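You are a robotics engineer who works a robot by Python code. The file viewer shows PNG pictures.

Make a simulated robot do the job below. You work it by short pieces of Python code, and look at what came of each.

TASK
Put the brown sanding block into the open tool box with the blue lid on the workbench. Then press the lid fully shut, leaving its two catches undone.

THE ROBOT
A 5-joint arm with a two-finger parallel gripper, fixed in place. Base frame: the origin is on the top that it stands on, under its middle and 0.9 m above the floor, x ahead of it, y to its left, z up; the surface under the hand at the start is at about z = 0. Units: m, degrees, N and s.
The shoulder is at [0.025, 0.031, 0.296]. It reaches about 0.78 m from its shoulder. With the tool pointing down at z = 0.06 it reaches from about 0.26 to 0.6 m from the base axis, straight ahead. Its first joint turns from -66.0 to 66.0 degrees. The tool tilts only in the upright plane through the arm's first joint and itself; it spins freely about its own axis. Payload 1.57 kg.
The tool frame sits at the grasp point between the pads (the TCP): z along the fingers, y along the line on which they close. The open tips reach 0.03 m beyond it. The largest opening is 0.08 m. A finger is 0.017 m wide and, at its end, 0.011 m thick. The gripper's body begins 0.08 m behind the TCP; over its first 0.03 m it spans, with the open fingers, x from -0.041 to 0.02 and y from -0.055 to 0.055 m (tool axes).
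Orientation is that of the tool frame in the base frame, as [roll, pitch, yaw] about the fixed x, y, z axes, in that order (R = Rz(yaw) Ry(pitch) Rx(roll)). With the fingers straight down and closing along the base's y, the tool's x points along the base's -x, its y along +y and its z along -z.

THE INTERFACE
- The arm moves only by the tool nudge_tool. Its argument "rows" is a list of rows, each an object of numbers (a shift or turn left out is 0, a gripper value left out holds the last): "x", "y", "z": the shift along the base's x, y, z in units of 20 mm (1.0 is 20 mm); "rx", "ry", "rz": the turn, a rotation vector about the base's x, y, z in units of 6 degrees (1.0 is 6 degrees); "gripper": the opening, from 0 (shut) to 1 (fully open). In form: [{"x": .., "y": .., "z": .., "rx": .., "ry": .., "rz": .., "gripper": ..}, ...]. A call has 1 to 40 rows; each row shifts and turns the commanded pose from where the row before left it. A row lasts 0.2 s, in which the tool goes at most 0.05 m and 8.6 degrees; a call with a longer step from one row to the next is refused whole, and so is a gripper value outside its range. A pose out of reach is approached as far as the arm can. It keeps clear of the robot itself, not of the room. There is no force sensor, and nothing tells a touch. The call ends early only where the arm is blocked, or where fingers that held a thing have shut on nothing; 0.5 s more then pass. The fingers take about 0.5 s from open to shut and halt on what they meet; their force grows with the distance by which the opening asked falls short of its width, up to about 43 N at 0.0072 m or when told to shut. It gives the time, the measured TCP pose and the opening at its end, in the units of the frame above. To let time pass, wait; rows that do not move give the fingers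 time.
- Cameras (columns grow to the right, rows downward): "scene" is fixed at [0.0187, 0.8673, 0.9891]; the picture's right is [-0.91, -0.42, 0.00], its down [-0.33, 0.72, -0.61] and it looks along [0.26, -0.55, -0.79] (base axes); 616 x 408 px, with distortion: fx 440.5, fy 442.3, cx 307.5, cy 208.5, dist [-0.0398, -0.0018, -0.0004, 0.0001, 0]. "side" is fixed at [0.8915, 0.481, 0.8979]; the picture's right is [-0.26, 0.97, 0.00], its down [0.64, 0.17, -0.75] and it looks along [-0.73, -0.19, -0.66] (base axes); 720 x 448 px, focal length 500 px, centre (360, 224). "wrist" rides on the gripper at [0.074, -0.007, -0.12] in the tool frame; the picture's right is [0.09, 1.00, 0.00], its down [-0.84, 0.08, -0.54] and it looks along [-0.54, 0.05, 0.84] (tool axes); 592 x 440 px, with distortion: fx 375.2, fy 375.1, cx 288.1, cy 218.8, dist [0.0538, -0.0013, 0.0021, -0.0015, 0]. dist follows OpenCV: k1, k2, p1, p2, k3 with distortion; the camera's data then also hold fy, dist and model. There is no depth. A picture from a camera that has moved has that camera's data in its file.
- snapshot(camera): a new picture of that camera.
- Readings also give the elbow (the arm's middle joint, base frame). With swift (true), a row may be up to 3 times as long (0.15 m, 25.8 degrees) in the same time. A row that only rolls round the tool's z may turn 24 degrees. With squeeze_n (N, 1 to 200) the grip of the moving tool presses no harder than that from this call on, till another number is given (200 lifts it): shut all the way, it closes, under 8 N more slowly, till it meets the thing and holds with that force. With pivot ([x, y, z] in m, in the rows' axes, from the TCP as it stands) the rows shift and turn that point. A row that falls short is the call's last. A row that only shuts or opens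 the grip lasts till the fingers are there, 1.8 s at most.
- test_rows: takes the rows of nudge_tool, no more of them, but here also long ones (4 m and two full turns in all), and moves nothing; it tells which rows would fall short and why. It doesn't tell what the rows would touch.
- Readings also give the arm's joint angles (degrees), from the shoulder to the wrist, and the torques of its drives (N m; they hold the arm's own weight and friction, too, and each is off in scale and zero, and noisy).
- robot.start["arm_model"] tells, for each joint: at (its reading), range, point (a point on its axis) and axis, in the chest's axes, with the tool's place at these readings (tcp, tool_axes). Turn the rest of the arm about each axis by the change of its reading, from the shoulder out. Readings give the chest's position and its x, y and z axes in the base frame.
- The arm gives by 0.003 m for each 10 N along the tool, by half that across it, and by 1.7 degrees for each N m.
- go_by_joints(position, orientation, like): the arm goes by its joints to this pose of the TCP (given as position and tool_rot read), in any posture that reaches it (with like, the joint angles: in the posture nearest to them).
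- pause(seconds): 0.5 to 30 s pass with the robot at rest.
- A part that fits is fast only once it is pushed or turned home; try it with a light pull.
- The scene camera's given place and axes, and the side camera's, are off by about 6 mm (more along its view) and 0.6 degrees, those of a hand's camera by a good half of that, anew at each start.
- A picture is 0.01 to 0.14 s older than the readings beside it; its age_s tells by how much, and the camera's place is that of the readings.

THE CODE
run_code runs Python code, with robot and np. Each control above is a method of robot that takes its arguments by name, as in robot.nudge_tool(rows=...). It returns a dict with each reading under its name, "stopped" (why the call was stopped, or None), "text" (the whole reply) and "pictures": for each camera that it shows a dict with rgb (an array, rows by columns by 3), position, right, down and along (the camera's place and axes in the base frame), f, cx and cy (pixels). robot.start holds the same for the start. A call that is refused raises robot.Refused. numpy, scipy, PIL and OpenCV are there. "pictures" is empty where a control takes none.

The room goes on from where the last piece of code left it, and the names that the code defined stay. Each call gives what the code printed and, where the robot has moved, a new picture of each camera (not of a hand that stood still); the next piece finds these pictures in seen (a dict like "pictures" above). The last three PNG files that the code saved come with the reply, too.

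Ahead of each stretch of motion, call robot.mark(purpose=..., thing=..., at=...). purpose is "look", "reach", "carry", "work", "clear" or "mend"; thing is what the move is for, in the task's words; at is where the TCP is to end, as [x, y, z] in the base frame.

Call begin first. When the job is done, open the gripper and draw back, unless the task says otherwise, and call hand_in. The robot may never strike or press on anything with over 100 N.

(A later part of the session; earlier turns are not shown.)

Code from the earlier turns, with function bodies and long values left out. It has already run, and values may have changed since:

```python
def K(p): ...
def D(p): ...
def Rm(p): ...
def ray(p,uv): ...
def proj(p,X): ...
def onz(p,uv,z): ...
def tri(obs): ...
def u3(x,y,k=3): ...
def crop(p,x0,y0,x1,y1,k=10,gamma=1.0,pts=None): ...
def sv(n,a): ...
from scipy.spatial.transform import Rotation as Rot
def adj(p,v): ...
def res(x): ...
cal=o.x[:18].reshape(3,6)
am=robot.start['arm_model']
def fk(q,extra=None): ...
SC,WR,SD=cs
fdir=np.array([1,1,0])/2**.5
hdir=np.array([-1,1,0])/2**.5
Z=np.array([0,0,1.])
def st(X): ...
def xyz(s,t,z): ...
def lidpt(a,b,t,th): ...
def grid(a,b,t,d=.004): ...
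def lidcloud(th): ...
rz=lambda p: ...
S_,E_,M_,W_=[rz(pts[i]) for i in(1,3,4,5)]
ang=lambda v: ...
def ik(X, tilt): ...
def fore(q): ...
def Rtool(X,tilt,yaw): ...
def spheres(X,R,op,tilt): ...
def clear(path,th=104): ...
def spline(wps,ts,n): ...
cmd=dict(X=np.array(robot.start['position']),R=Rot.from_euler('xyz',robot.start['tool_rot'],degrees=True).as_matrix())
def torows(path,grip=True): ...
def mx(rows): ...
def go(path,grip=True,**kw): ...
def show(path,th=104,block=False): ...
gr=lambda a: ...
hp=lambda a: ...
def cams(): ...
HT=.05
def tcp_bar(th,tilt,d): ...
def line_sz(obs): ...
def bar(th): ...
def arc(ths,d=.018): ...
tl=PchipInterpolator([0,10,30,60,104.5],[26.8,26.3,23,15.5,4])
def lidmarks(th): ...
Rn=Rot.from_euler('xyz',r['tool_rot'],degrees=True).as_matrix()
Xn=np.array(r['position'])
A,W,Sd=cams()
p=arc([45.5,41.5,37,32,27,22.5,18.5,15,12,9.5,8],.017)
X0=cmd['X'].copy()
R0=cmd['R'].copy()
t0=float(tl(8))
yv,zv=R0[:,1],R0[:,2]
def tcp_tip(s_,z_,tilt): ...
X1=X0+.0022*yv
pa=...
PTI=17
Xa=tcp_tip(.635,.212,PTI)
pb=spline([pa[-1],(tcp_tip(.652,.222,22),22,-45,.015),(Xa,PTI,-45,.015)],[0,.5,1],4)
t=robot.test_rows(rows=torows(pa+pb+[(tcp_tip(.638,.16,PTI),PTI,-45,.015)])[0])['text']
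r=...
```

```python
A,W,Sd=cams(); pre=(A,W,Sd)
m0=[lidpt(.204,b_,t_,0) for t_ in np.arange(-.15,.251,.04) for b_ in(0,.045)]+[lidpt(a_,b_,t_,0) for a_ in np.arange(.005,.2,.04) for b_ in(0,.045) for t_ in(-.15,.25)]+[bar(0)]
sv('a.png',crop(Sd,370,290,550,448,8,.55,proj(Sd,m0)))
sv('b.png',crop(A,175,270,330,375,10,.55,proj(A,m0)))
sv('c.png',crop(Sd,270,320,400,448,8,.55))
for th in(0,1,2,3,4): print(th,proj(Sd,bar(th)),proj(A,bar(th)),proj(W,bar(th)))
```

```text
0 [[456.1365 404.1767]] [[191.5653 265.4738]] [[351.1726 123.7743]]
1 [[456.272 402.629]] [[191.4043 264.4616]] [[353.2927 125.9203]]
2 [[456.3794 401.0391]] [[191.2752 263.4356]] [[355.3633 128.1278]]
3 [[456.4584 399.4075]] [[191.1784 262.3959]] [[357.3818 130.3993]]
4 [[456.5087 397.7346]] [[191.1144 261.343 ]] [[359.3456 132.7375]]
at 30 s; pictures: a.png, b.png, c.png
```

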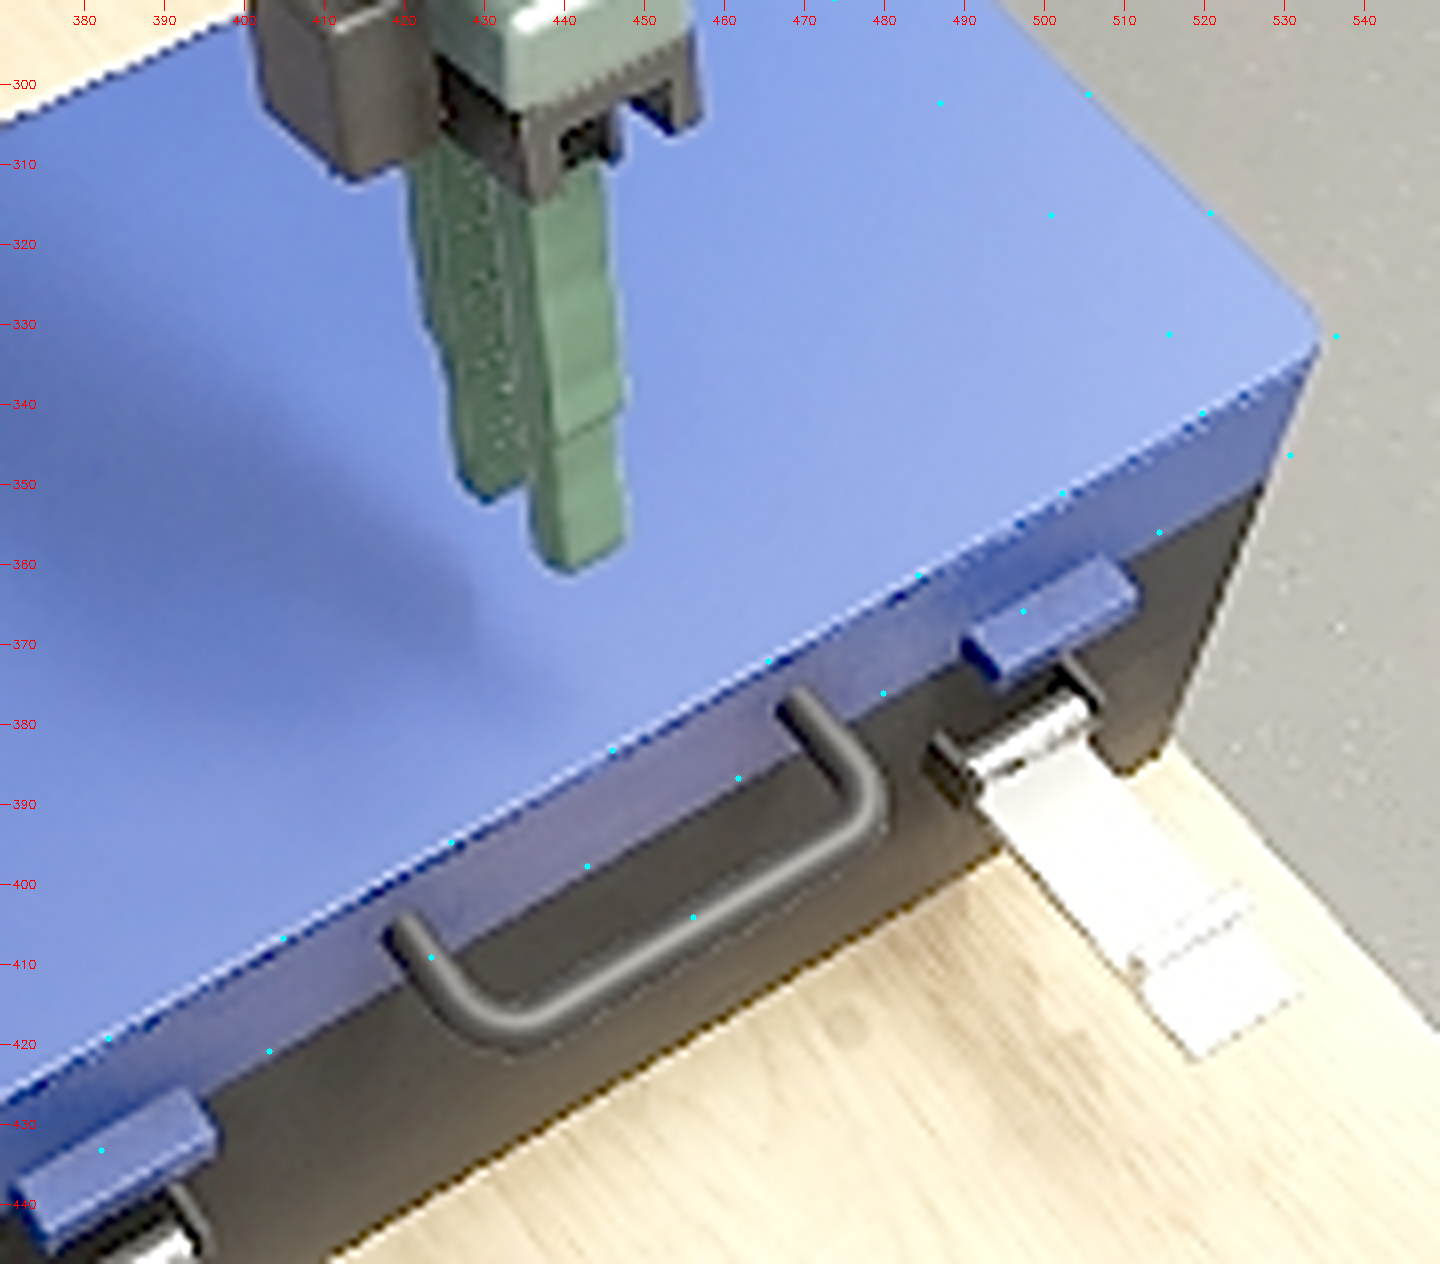

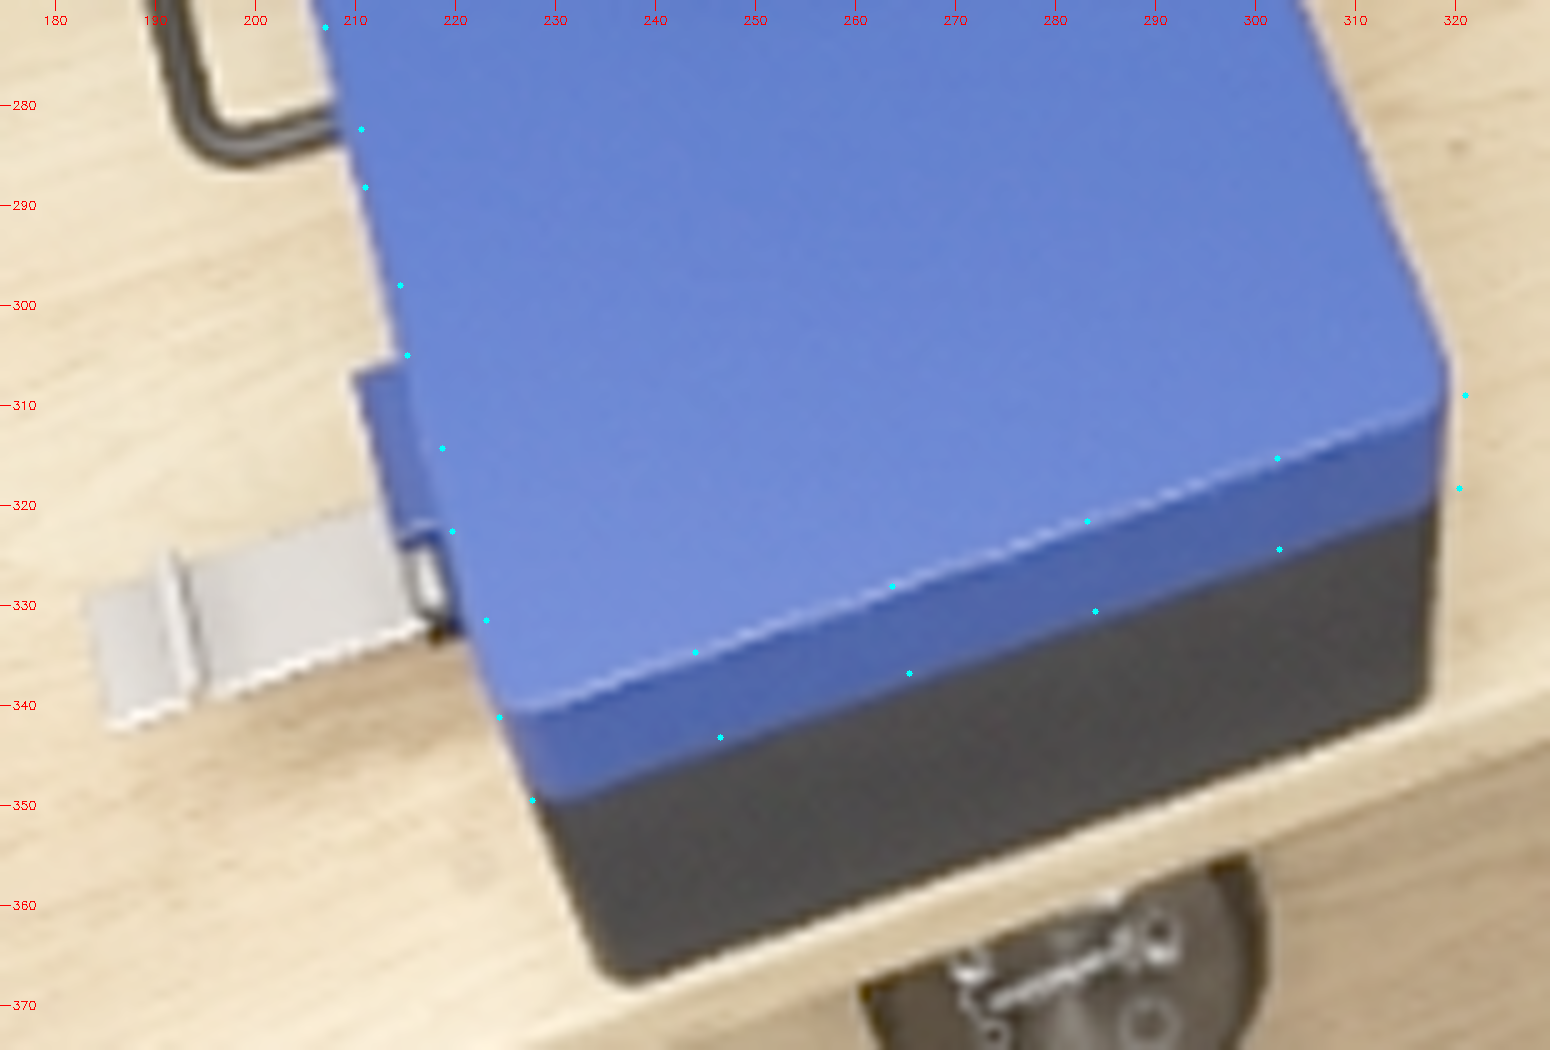

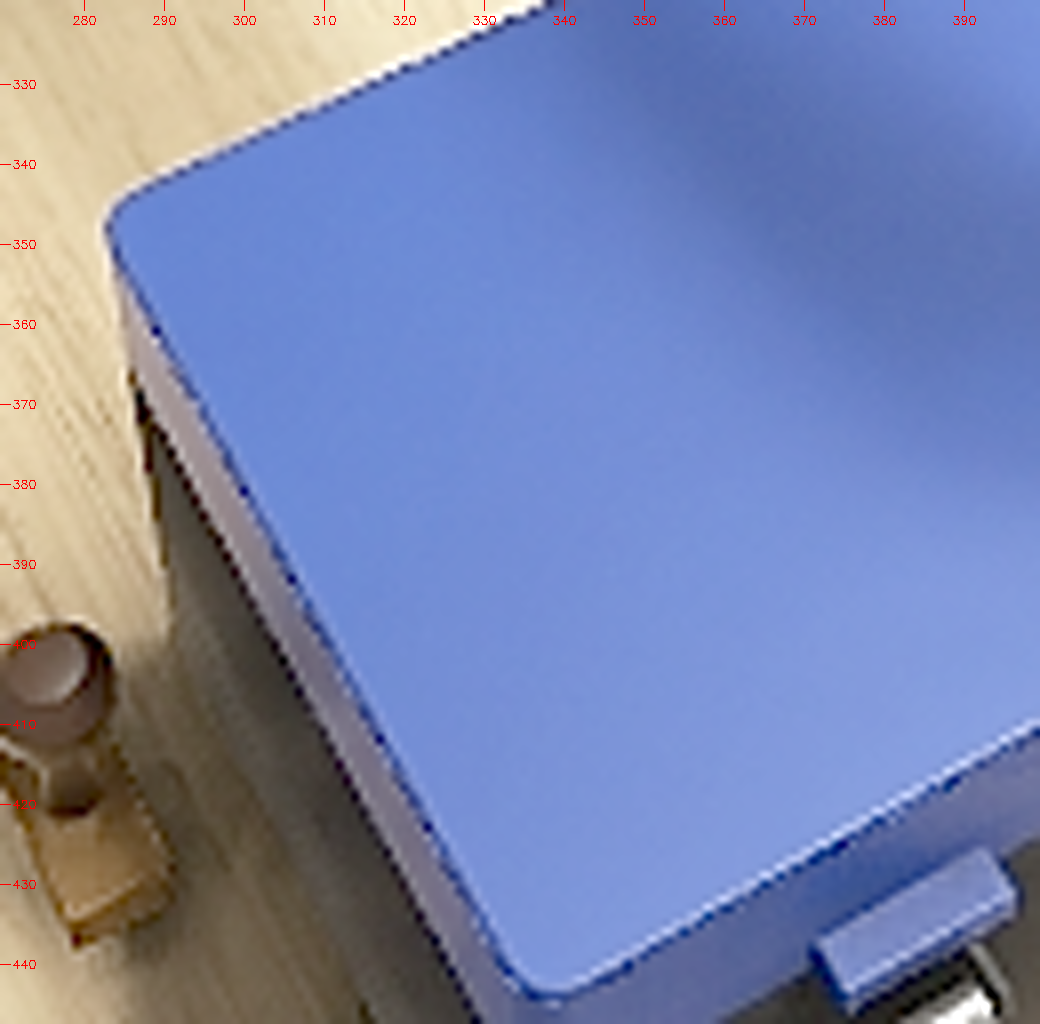

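```python
Xe=tcp_tip(.644,.1645,PTI)
p=[(tcp_tip(s_,z_,PTI),PTI,-45,.015) for s_,z_ in[(.638,.199),(.641,.185),(.643,.176),(.644,.171),(.644,.1675),(.644,.1645),(.644,.1645)]]
t=robot.test_rows(rows=torows(p,False)[0])['text']; print(t)
if 'every row' in t:
    robot.mark(purpose='work',thing='blue lid',at=Xe.tolist())
    r=go(p,False,squeeze_n=30)
```

```text
every row is in reach
time_s: 31.0
position: [0.4142, 0.4842, 0.2021]
tool_rot: [163.2, -1.3, 134.7]
opening: 0.0148
joint angles: [-49.5, 57.9, 0.0, 37.7, 0.0, 67.6, 94.8]
joint torques: [0.31, -1.26, -0.03, -0.54, 0.04, -0.77, 0.01]
elbow: [0.1767, 0.2081, 0.4125]
joints allow a turn about the tool's z of: [70.0, -260.0]
chest position: [-0.0, -0.001, 0.2963]
chest axes: [[1.0, 0.0, 0.0002], [0.0, 1.0, 0.0002], [-0.0002, -0.0002, 1.0]] None 
aim [0.4143 0.4841 0.1932] stz [0.6353 0.0495 0.2021]
at 31 s; pictures: scene, wrist, side
```

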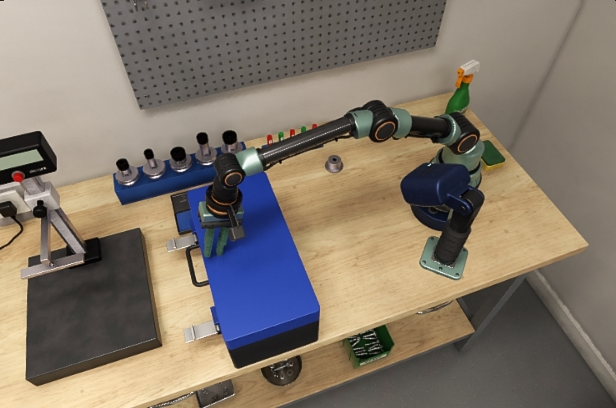

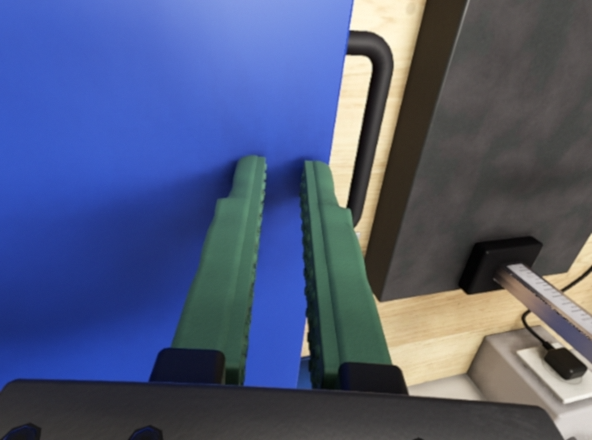

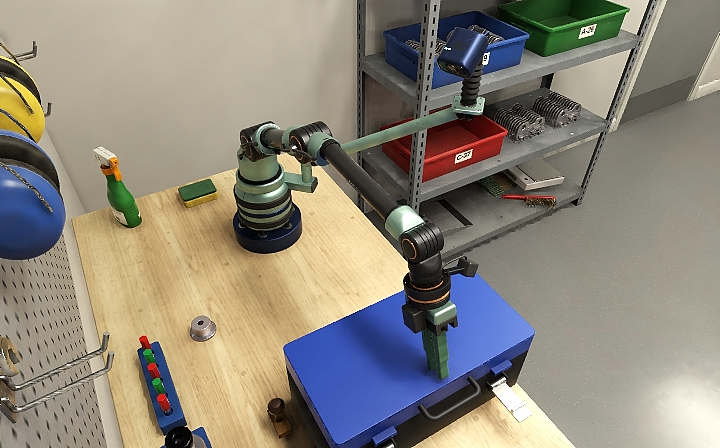

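```python
A,W,Sd=cams()
sv('a.png',np.vstack([crop(p_,215,305,330,372,9,.5) for p_ in(SC,A)]))
sv('b.png',np.hstack([crop(p_,480,320,540,400,10,.5) for p_ in(SD,pre[2],Sd)]))
def edge(p_,col,y0,y1):
    a=p_['rgb'][y0:y1,col].astype(float); v=a[:,2]-a[:,0]; hi,lo=v[:2].mean(),v[-2:].mean(); return y0-.5+((v-lo)/(hi-lo)).sum()
def ont(p_,uv,t_): o_,d=ray(p_,uv); return st(o_+d*(t_-o_@hdir)/(d@hdir))
for nme,p_ in(('before',pre[0]),('pressed',A)):
    E=np.array([ont(p_,(c,edge(p_,c,int(round(349.3-(c-234)*.347))-4,int(round(349.3-(c-234)*.347))+5)),.25) for c in range(238,313)])
    k=np.polyfit(E[:,0],E[:,2],1); print(nme,'lip slope deg',np.degrees(k[0]),np.polyval(k,[.47,.665]))
E=[]
for c in range(243,313):
    y=int(round(368-(c-240)*.36)); a=A['rgb'][y-4:y+4,c].astype(float).mean(1); lo,hi=a[:2].mean(),a[-1:].mean(); E.append(ont(A,(c,y-4.5+((hi-a)/(hi-lo)).sum()),.25))
E=np.array(E);k=np.polyfit(E[:,0],E[:,2],1); print('box foot slope',np.degrees(k[0]),np.polyval(k,[.47,.665]))
E=[]
for c in range(240,305):
    y=int(round(348-(c-234)*.347)); a=SC['rgb'][y-4:y+5,c].astype(float).mean(1); g_=np.clip(-np.diff(a),0,None)**2; E.append(ont(SC,(c,y-3.5+(g_*np.arange(8)).sum()/g_.sum()),.25))
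E=np.array(E);k=np.polyfit(E[:,0],E[:,2],1); print('bare rim slope',np.degrees(k[0]),np.polyval(k,[.47,.665]))
```

```text
before lip slope deg -0.28198168292978393 [0.1175 0.1165]
pressed lip slope deg -0.31112566643402073 [0.1175 0.1165]
box foot slope 1.4250224299566046 [0.0014 0.0063]
bare rim slope -0.09450724487094027 [0.1168 0.1165]
at 31 s; pictures: a.png, b.png
```

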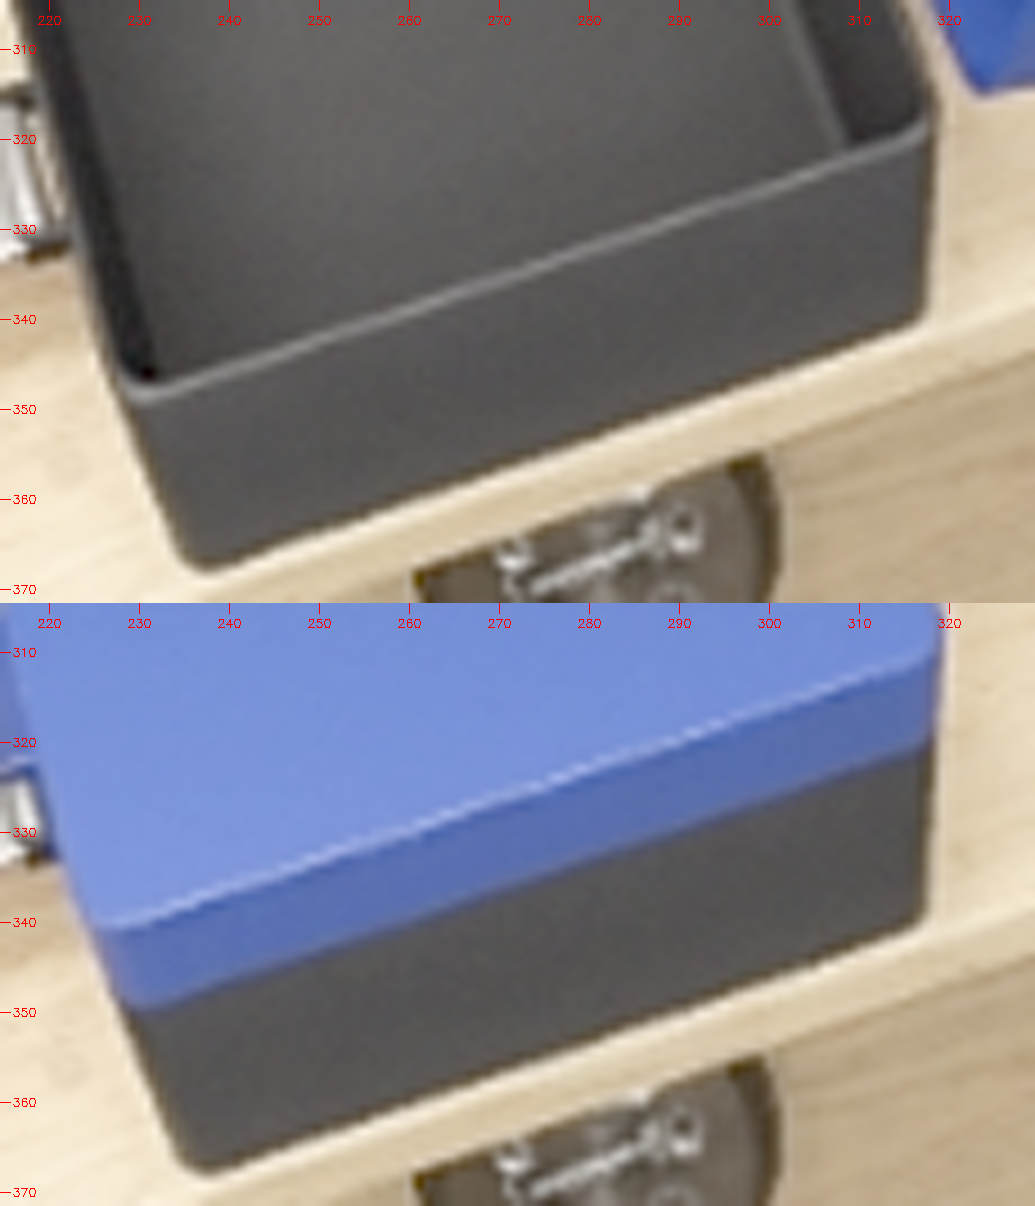

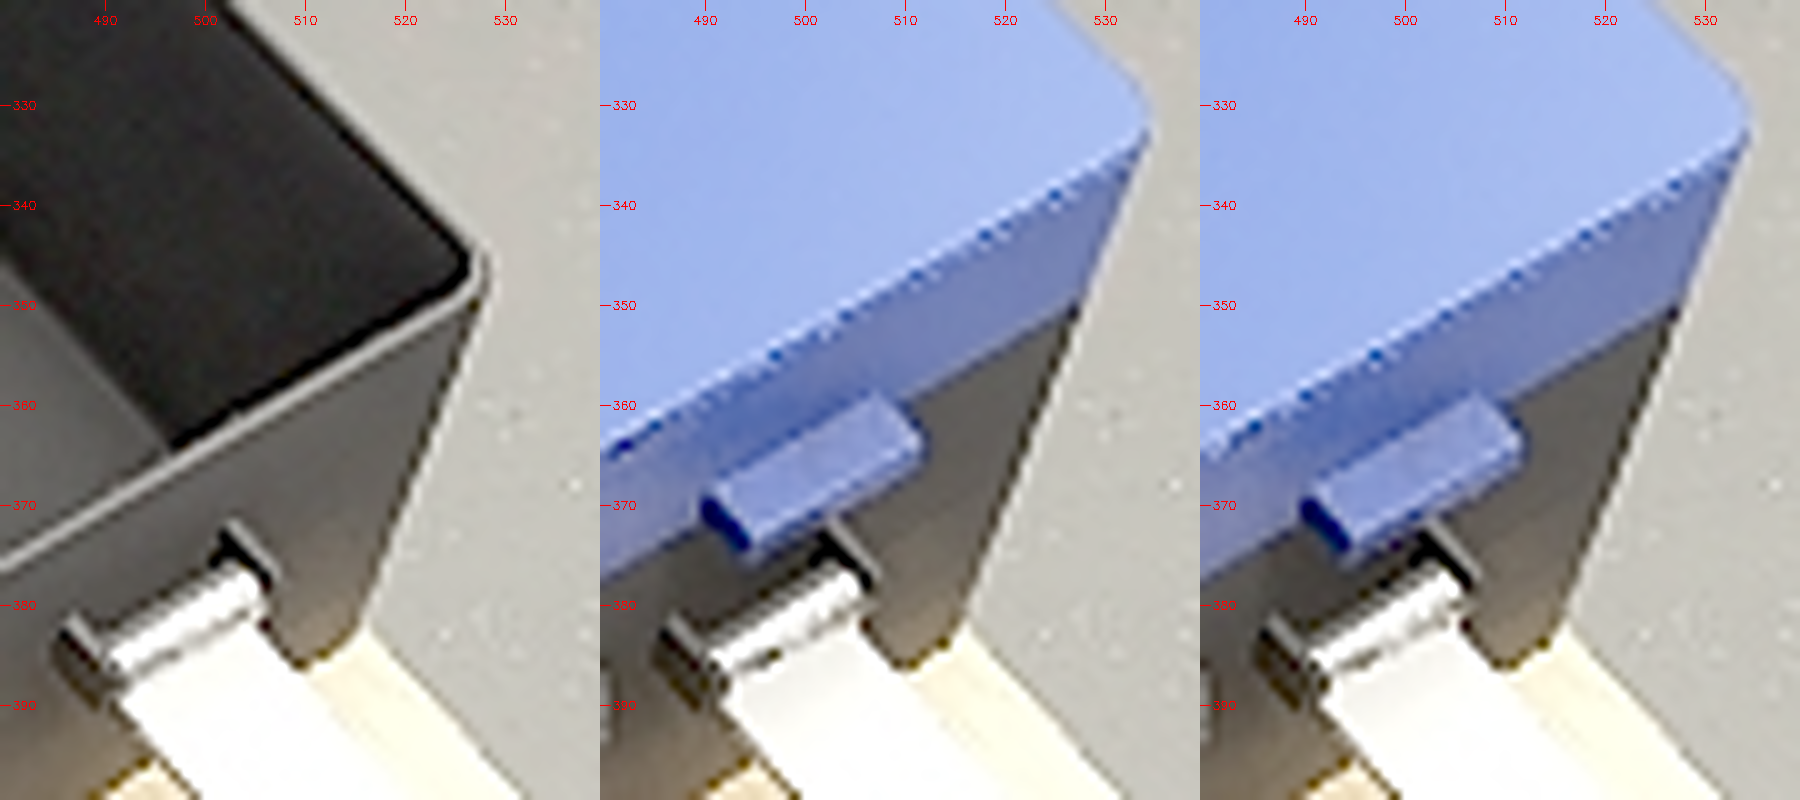

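```python
Xf=xyz(.50,.04,.36)
p=spline([(Xe,PTI,-45,.015),(Xe+.045*Z-.008*fdir,PTI-.5,-45,.018),(Xf,8,-45,.08)],[0,.3,1],8)
t=robot.test_rows(rows=torows(p)[0])['text']; print(t)
if 'every row' in t:
    robot.mark(purpose='clear',thing='blue lid',at=Xf.tolist())
    r=go(p)
    p_=adj(robot.snapshot(camera='scene')['pictures']['scene'],cal[0])
    E=np.array([ont(p_,(c,edge(p_,c,int(round(349.3-(c-234)*.347))-4,int(round(349.3-(c-234)*.347))+5)),.25) for c in range(238,313)])
    k=np.polyfit(E[:,0],E[:,2],1); print('lip slope deg',np.degrees(k[0]),np.polyval(k,[.47,.665]))
```

```text
every row is in reach
time_s: 33.1
position: [0.3247, 0.3822, 0.3605]
tool_rot: [171.8, -0.5, 135.2]
opening: 0.0794
joint angles: [-49.6, 25.2, 0.0, 59.0, 0.0, 87.5, 94.5]
joint torques: [-0.24, -6.84, 0.02, -4.34, 0.03, -0.07, 0.05]
elbow: [0.1128, 0.1318, 0.52]
joints allow a turn about the tool's z of: [70.0, -260.0]
chest position: [-0.0, -0.001, 0.2963]
chest axes: [[1.0, 0.0, 0.0], [0.0, 1.0, 0.0], [0.0, 0.0, 1.0]] None 
aim [0.3253 0.3818 0.36  ] stz [0.4999 0.0407 0.3605]
lip slope deg -0.2922036400610878 [0.1175 0.1165]
at 33 s; pictures: scene, wrist, side
```

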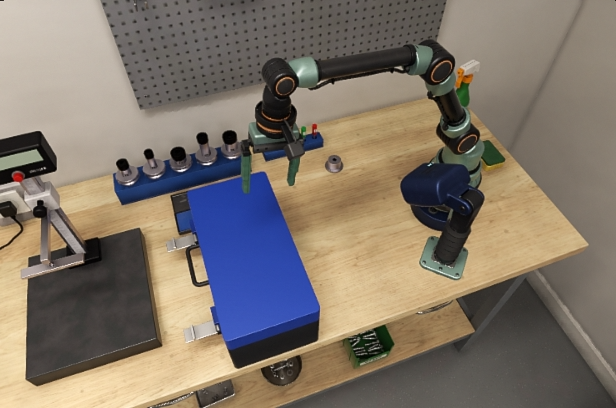

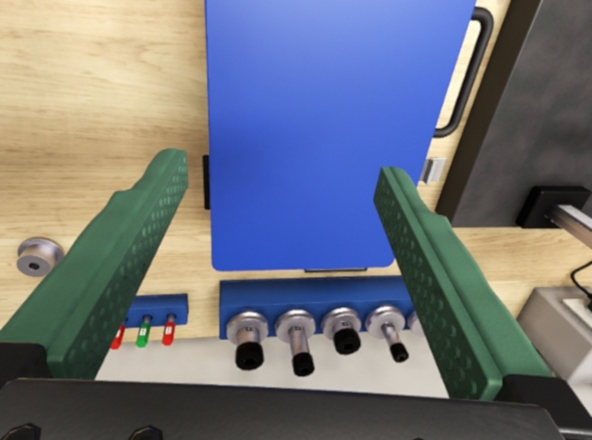

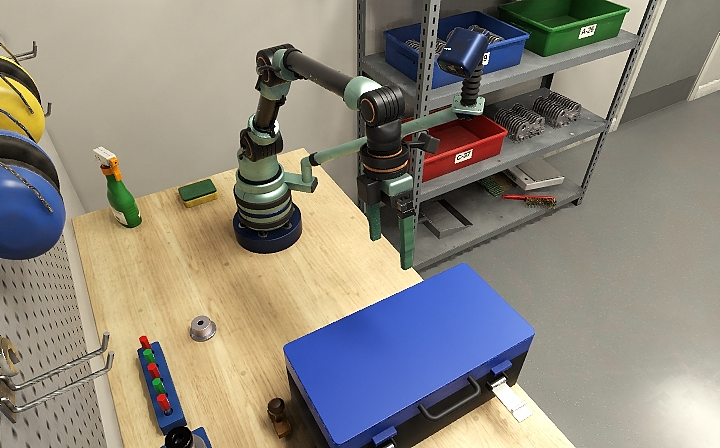

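Request:
hand_in()

```text
Handed in.
```

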